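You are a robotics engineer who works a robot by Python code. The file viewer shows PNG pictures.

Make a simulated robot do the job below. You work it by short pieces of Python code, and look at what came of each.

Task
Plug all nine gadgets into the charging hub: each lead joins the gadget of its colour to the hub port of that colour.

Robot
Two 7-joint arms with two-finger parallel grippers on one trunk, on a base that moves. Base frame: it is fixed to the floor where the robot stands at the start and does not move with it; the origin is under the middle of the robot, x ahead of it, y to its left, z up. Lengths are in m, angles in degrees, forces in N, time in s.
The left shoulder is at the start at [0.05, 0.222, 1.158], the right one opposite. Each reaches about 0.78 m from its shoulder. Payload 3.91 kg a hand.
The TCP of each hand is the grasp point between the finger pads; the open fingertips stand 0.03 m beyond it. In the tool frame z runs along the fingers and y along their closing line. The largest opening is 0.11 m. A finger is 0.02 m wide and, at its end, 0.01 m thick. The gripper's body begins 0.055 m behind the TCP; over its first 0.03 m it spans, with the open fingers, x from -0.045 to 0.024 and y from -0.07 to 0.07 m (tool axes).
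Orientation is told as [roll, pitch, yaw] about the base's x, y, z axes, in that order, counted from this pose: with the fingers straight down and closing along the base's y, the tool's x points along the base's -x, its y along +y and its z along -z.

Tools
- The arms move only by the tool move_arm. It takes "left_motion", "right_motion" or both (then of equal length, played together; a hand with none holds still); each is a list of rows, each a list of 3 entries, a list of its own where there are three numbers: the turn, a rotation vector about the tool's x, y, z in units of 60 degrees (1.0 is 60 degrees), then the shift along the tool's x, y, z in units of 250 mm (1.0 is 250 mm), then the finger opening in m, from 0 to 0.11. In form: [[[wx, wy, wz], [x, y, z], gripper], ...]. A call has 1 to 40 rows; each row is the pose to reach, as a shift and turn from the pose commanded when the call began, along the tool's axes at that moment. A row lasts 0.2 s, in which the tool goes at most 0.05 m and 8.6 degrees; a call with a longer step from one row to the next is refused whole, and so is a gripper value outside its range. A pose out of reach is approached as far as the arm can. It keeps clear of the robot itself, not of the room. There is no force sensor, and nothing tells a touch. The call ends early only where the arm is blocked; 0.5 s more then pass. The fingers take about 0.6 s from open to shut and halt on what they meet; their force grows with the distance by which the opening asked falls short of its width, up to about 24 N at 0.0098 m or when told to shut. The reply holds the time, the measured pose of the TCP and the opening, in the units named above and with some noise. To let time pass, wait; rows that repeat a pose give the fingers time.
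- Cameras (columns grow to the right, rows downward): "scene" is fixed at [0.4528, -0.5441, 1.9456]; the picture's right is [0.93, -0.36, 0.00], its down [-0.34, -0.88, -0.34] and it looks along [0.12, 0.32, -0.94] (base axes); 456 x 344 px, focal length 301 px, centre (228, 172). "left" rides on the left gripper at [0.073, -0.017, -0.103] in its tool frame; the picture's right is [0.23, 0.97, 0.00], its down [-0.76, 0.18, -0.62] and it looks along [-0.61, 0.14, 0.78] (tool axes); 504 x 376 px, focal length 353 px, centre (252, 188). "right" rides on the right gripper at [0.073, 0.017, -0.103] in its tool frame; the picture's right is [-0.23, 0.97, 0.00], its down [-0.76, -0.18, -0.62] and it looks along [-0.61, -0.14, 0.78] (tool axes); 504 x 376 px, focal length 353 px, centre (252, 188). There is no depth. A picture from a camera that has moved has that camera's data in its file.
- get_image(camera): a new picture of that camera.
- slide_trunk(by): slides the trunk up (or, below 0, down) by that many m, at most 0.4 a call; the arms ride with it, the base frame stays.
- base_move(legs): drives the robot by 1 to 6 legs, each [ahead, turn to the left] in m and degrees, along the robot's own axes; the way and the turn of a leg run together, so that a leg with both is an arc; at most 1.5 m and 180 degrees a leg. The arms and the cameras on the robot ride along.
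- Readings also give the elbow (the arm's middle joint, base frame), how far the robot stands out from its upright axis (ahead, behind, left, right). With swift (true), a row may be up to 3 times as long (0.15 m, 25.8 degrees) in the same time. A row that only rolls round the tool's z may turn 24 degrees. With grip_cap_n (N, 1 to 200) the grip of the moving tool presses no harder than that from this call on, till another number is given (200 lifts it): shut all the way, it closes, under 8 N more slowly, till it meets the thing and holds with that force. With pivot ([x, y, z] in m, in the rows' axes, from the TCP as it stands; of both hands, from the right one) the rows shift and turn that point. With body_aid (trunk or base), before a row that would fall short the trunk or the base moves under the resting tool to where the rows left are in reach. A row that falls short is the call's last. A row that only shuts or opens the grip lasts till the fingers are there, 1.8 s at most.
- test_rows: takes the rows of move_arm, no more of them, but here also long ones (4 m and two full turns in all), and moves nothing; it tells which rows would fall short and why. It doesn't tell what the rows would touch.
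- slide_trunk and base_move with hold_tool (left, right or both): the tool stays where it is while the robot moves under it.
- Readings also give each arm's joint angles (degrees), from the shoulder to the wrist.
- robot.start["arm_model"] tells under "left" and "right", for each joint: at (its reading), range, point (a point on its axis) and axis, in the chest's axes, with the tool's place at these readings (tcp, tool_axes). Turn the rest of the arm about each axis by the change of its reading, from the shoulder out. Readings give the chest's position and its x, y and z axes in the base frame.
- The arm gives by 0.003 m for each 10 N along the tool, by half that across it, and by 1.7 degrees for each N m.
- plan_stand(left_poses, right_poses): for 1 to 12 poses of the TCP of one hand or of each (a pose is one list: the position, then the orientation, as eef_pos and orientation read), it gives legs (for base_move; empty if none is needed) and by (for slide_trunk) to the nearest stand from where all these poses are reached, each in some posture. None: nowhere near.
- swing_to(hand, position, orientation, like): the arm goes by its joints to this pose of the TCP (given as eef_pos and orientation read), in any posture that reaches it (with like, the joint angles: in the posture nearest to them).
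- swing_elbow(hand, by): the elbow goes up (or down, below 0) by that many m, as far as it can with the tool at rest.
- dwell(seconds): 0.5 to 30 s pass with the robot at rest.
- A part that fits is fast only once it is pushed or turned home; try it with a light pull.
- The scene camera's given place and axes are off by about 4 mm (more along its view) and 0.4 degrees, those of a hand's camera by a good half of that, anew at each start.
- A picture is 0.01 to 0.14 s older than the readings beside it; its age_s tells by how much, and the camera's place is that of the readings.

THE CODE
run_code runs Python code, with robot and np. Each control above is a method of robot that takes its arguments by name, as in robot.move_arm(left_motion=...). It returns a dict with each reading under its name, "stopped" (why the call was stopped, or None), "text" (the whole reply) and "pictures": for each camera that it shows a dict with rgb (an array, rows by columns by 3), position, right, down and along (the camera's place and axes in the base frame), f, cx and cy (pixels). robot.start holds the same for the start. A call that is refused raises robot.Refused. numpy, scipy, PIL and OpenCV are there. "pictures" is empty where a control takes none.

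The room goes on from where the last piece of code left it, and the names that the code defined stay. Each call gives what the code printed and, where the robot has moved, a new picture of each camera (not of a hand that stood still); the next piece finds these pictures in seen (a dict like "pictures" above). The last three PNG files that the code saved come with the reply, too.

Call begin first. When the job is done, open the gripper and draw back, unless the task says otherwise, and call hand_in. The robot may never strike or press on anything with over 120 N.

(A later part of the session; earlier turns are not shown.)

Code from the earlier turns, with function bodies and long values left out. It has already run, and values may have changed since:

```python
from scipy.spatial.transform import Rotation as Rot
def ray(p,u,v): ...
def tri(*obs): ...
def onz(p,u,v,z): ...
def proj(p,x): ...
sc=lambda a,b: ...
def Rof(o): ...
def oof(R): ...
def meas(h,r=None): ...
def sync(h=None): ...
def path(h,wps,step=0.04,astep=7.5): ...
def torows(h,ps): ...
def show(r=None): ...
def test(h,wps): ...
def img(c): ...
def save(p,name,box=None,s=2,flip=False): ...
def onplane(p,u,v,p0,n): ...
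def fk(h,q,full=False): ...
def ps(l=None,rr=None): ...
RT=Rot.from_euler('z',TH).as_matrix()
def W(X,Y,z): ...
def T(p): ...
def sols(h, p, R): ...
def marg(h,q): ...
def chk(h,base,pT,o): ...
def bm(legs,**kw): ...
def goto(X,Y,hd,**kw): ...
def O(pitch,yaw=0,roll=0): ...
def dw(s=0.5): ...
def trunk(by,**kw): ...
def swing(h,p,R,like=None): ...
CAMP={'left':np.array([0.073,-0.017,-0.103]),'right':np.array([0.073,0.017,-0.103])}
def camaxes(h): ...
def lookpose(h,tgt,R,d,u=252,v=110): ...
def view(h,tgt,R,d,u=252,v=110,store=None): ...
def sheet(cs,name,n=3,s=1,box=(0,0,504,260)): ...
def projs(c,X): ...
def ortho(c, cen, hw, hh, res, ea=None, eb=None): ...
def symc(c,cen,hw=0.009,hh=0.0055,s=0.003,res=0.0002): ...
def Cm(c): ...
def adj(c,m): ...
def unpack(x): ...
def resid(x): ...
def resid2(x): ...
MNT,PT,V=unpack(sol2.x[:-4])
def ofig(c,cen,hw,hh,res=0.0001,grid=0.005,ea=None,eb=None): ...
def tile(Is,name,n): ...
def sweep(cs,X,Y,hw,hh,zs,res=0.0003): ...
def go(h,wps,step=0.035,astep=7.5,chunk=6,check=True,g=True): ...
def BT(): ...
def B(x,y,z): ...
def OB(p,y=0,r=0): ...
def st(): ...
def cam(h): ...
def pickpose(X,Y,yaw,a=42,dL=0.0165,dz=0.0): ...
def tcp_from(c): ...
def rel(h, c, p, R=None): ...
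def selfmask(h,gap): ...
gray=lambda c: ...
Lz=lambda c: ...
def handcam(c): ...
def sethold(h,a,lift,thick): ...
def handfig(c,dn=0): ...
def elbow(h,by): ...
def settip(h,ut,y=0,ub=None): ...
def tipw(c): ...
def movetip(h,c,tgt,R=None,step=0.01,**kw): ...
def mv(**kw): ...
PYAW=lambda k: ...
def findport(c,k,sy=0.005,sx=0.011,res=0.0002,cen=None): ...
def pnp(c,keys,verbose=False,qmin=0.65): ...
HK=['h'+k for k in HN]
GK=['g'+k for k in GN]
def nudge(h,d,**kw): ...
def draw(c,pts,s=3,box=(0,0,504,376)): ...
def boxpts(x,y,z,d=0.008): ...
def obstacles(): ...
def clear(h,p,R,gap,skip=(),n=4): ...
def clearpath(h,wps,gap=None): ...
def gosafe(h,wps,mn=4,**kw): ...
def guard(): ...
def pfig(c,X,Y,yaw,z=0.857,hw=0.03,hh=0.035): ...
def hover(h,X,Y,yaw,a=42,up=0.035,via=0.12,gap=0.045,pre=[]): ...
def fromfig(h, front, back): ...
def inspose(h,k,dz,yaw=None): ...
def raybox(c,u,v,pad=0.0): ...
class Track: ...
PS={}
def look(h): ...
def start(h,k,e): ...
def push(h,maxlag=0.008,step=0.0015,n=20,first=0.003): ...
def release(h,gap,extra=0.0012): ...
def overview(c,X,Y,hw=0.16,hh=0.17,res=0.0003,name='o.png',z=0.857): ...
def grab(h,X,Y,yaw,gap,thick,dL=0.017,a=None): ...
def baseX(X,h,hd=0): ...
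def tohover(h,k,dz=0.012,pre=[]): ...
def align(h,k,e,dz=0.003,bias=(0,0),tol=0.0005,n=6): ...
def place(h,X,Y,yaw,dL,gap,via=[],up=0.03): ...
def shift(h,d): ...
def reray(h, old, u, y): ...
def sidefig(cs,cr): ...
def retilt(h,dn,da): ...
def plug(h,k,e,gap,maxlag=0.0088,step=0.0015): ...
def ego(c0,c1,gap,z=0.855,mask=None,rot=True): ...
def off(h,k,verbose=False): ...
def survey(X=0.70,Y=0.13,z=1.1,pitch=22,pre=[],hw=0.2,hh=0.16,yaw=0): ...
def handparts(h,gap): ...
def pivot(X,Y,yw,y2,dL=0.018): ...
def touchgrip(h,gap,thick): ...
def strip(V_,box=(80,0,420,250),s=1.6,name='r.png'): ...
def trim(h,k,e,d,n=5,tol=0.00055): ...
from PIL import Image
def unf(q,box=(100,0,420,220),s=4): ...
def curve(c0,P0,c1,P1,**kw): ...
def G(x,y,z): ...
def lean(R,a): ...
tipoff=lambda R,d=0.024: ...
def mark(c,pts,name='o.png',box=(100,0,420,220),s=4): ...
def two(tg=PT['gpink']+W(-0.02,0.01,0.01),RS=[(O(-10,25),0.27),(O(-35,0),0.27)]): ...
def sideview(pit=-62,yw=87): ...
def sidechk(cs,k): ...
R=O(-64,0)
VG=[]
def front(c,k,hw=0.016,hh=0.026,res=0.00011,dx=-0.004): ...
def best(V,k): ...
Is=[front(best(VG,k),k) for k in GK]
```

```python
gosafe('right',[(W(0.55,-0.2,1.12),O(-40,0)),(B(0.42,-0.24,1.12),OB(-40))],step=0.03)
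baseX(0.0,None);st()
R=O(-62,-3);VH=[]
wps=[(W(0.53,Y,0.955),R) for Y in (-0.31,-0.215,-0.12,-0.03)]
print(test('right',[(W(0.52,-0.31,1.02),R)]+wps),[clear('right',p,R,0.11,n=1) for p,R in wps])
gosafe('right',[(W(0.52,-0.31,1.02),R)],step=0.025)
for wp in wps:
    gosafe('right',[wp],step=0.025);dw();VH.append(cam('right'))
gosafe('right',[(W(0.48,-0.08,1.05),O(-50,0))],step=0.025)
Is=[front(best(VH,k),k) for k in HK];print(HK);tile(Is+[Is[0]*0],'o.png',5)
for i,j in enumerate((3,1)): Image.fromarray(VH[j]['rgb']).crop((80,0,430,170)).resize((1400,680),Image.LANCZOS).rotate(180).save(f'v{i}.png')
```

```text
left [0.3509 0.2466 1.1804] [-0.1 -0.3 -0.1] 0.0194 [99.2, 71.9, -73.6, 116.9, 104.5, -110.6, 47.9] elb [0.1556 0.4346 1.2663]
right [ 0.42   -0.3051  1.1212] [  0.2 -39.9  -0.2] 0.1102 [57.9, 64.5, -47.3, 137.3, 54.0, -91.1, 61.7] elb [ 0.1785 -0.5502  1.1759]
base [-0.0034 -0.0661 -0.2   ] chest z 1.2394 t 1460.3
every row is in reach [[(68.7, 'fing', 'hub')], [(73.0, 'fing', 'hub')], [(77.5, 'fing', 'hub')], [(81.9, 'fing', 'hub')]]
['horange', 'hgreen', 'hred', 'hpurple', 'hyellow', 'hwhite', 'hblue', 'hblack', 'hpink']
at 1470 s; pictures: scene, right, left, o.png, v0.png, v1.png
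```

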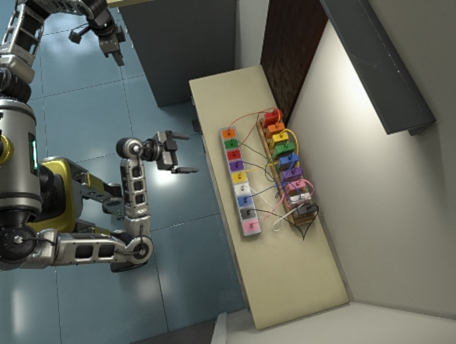

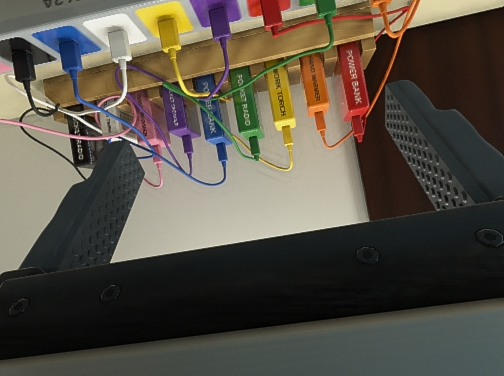

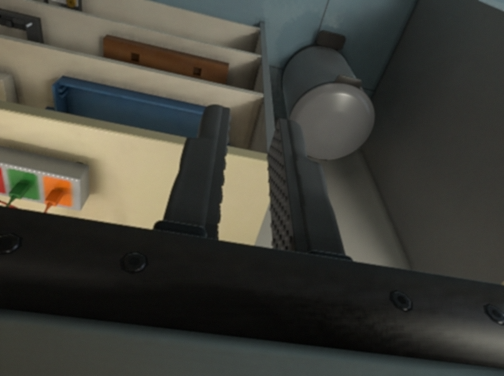

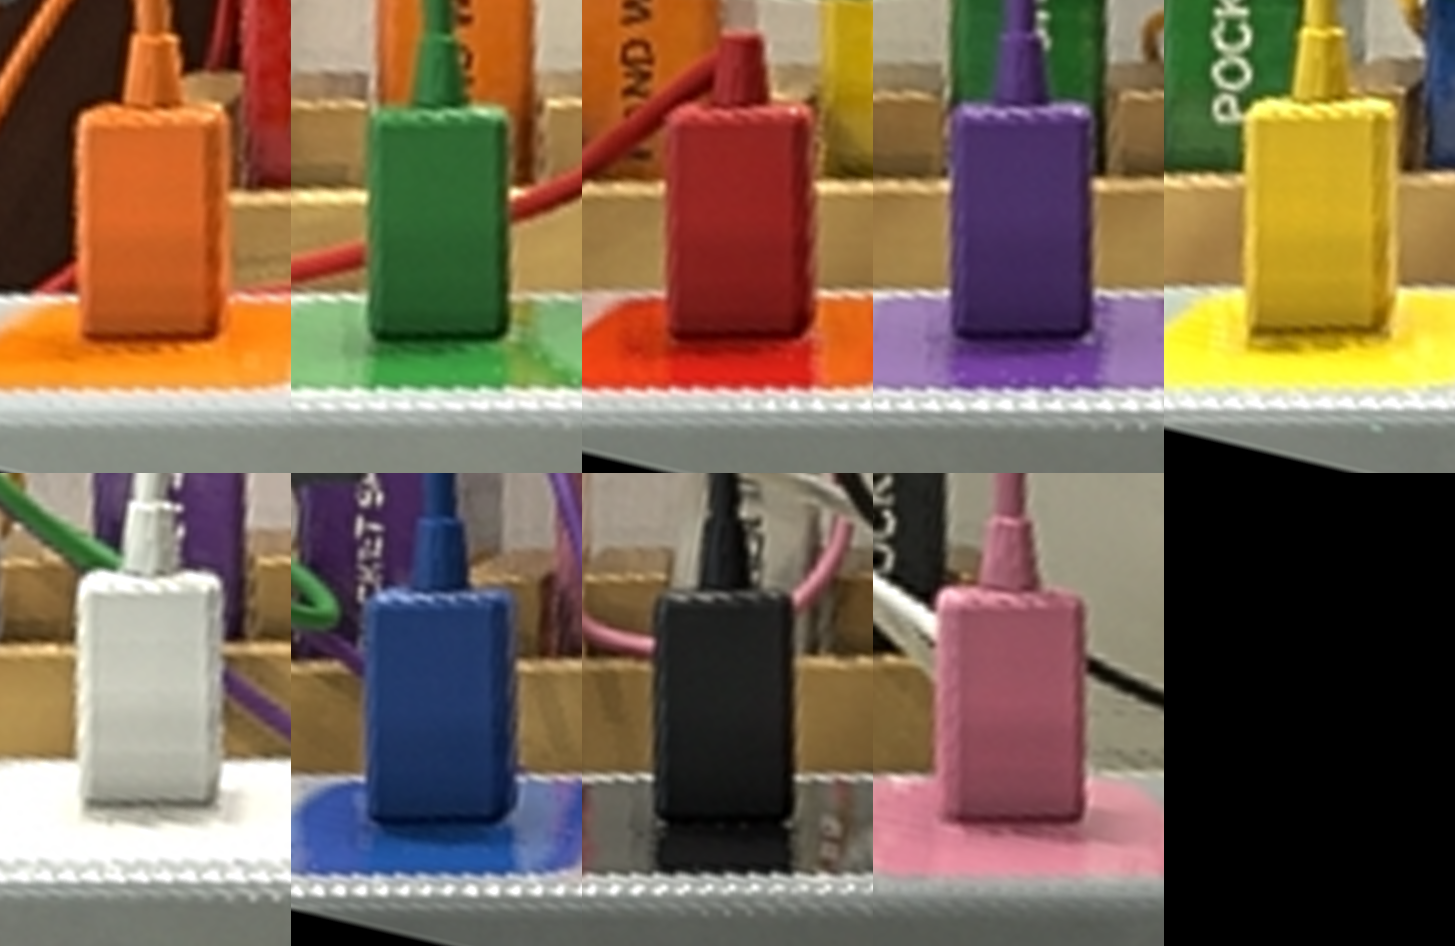

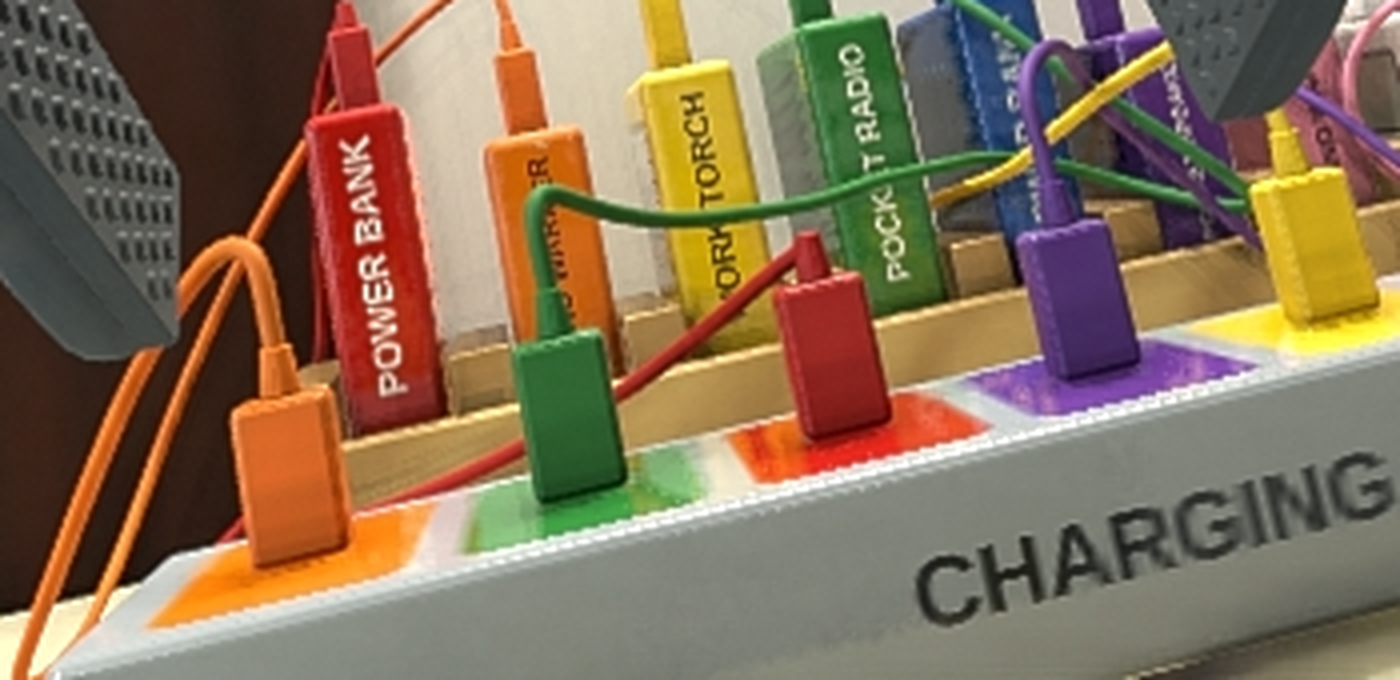

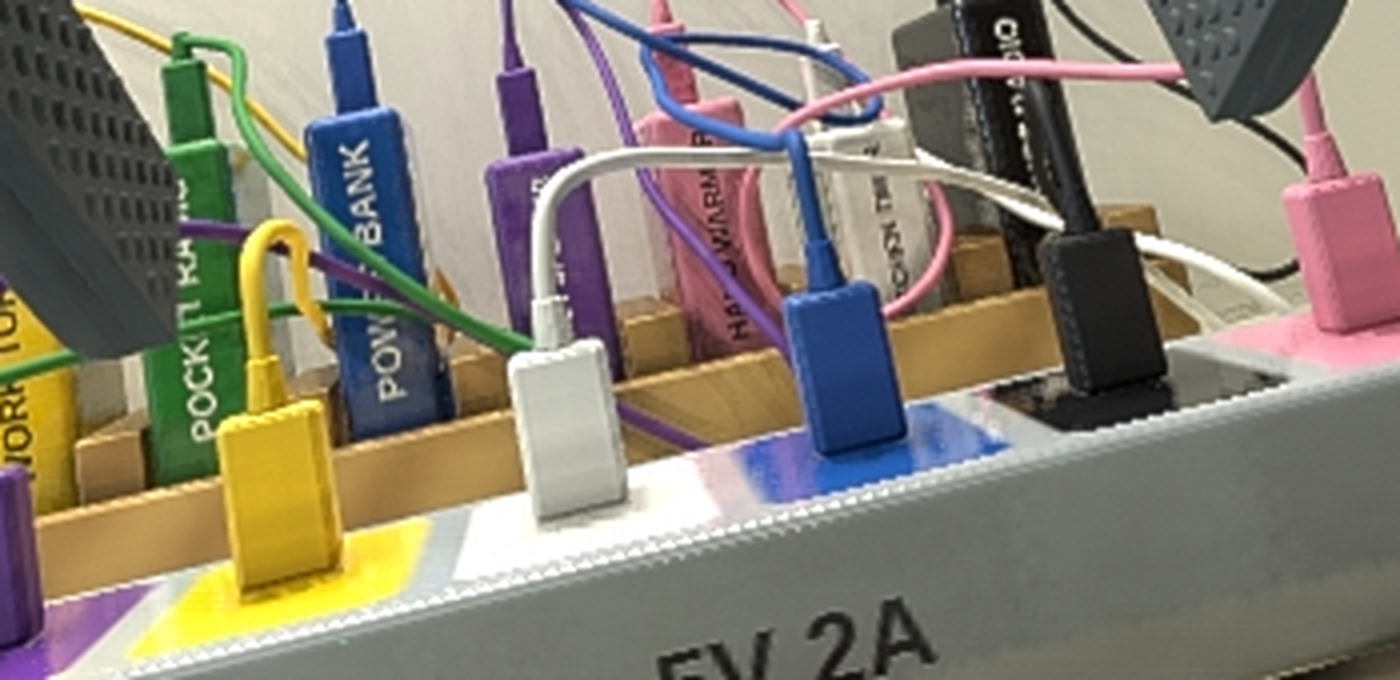

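```python
gosafe('left',[(B(0.35,0.28,1.18),OB(0),0.11)])
R=O(-25,0);p=lookpose('right',W(0.74,-0.15,0.92),R,0.62,252,110);print(T(p))
gosafe('right',[(p,R,0.11)]);dw(5);c=cam('right')
Image.fromarray(c['rgb']).crop((70,0,440,230)).resize((1480,920),Image.LANCZOS).rotate(180).save('v0.png')
gosafe('right',[(B(0.35,-0.26,1.18),OB(0),0.11)]);dw(2);st()
save(img('scene'),'s.png',(190,70,340,250),6)
```

```text
[ 0.3739 -0.1053  1.2502]
left [0.3475 0.2154 1.1815] [0.3 0.1 0.1] 0.1099 [100.3, 67.4, -74.2, 118.9, 106.4, -110.1, 54.9] elb [0.1773 0.4235 1.2671]
right [ 0.3474 -0.324   1.179 ] [-0.1 -0.   0.2] 0.1102 [102.4, 64.4, -76.8, 120.0, 107.6, -108.2, 59.0] elb [ 0.1948 -0.5473  1.2739]
base [-0.0029 -0.0661  0.2   ] chest z 1.2384 t 1483.6
at 1484 s; pictures: scene, right, left, v0.png, s.png
```

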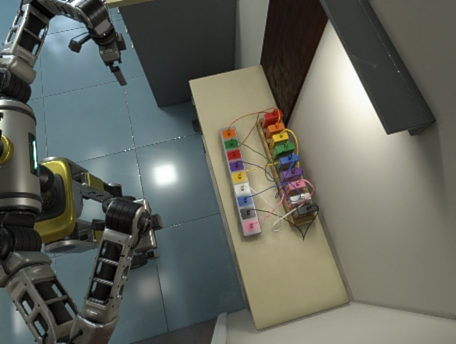

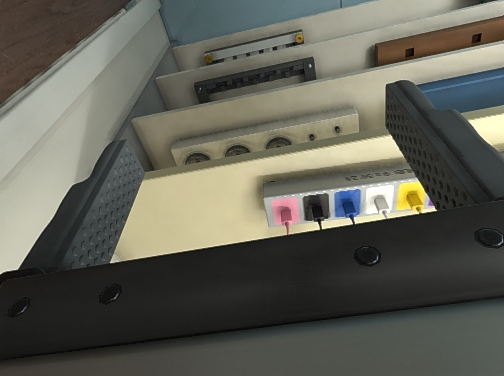

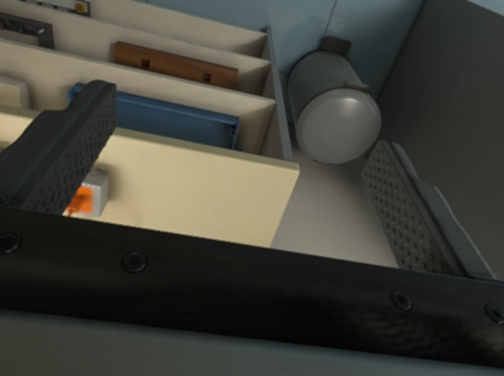

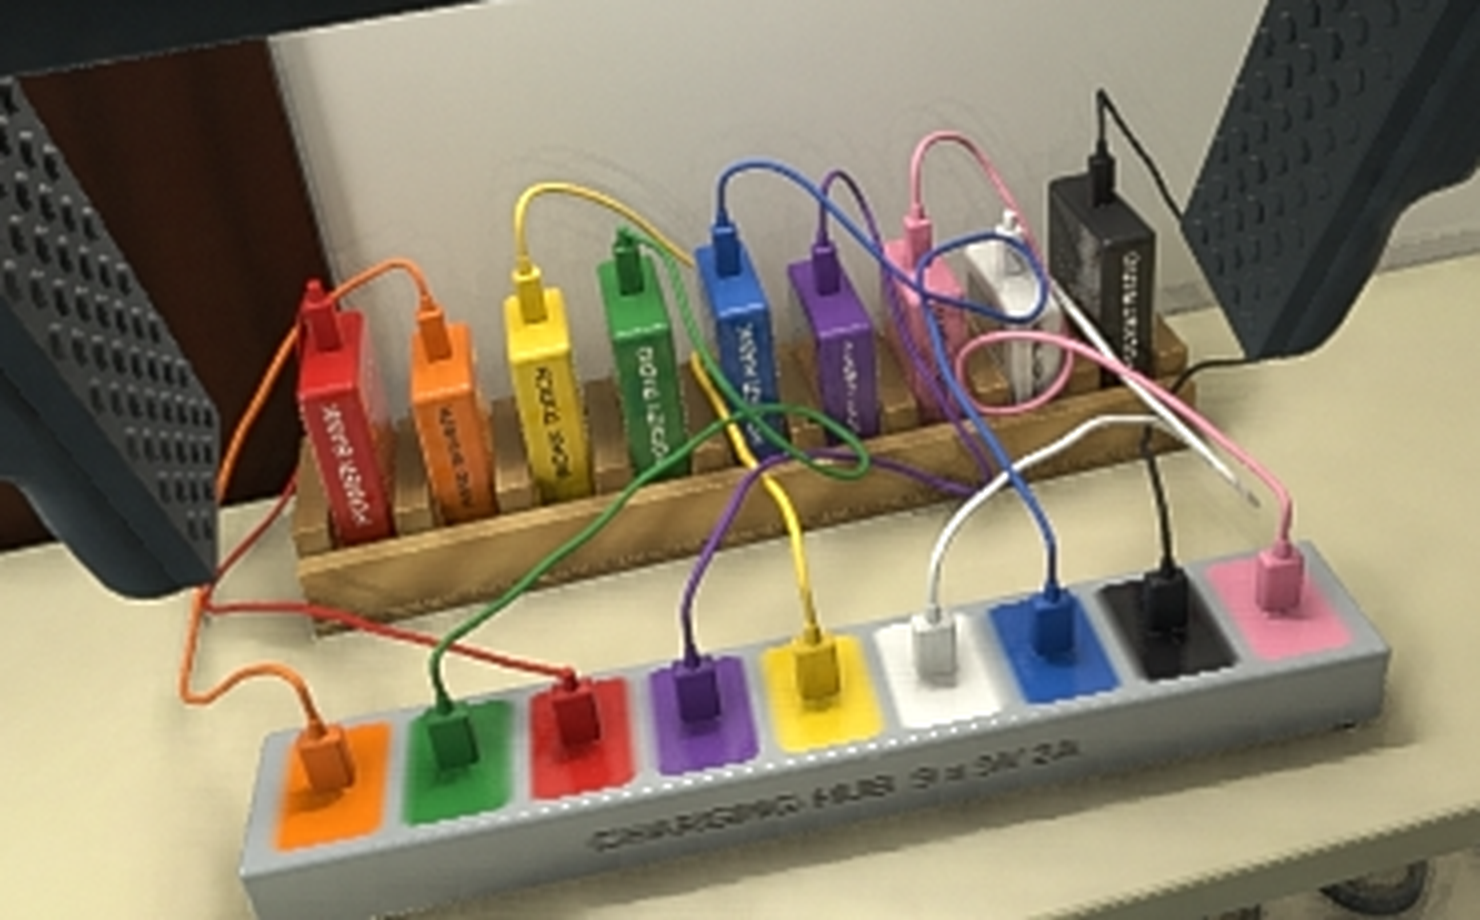

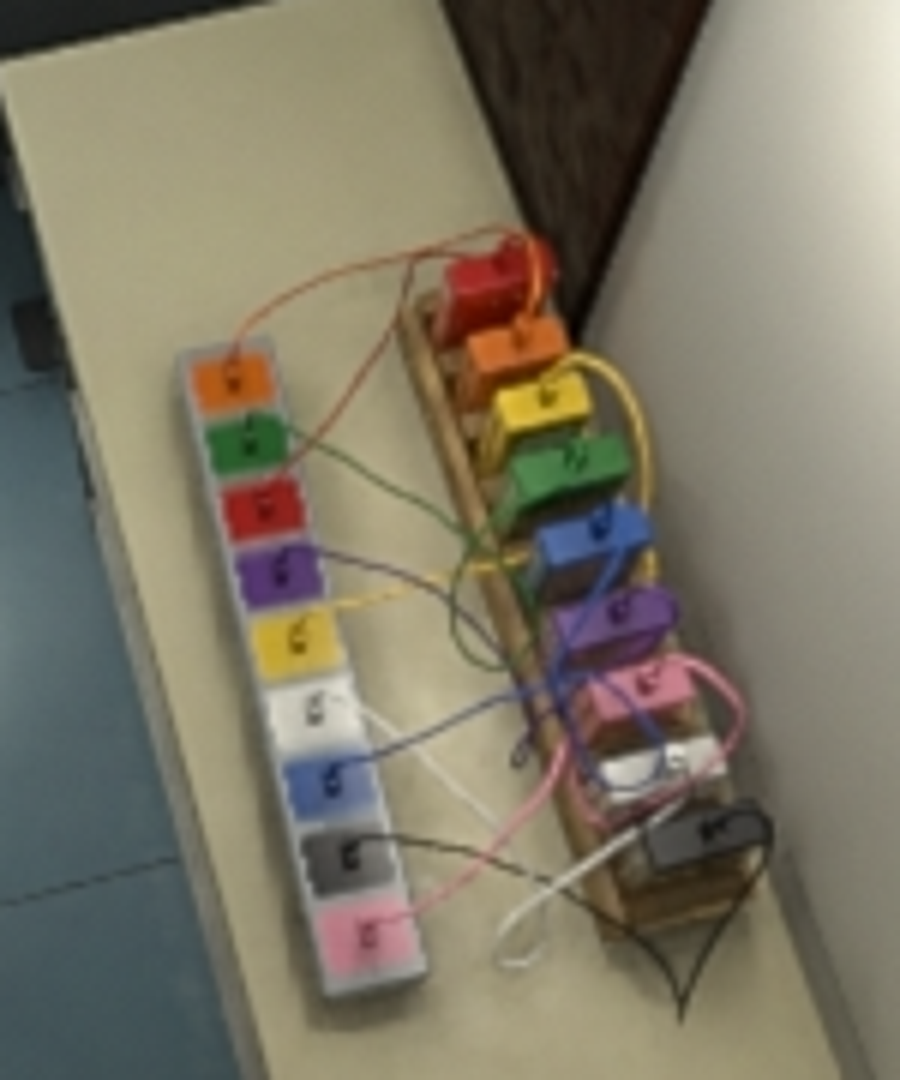

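Request:
hand_in()

```text
Handed in.
```

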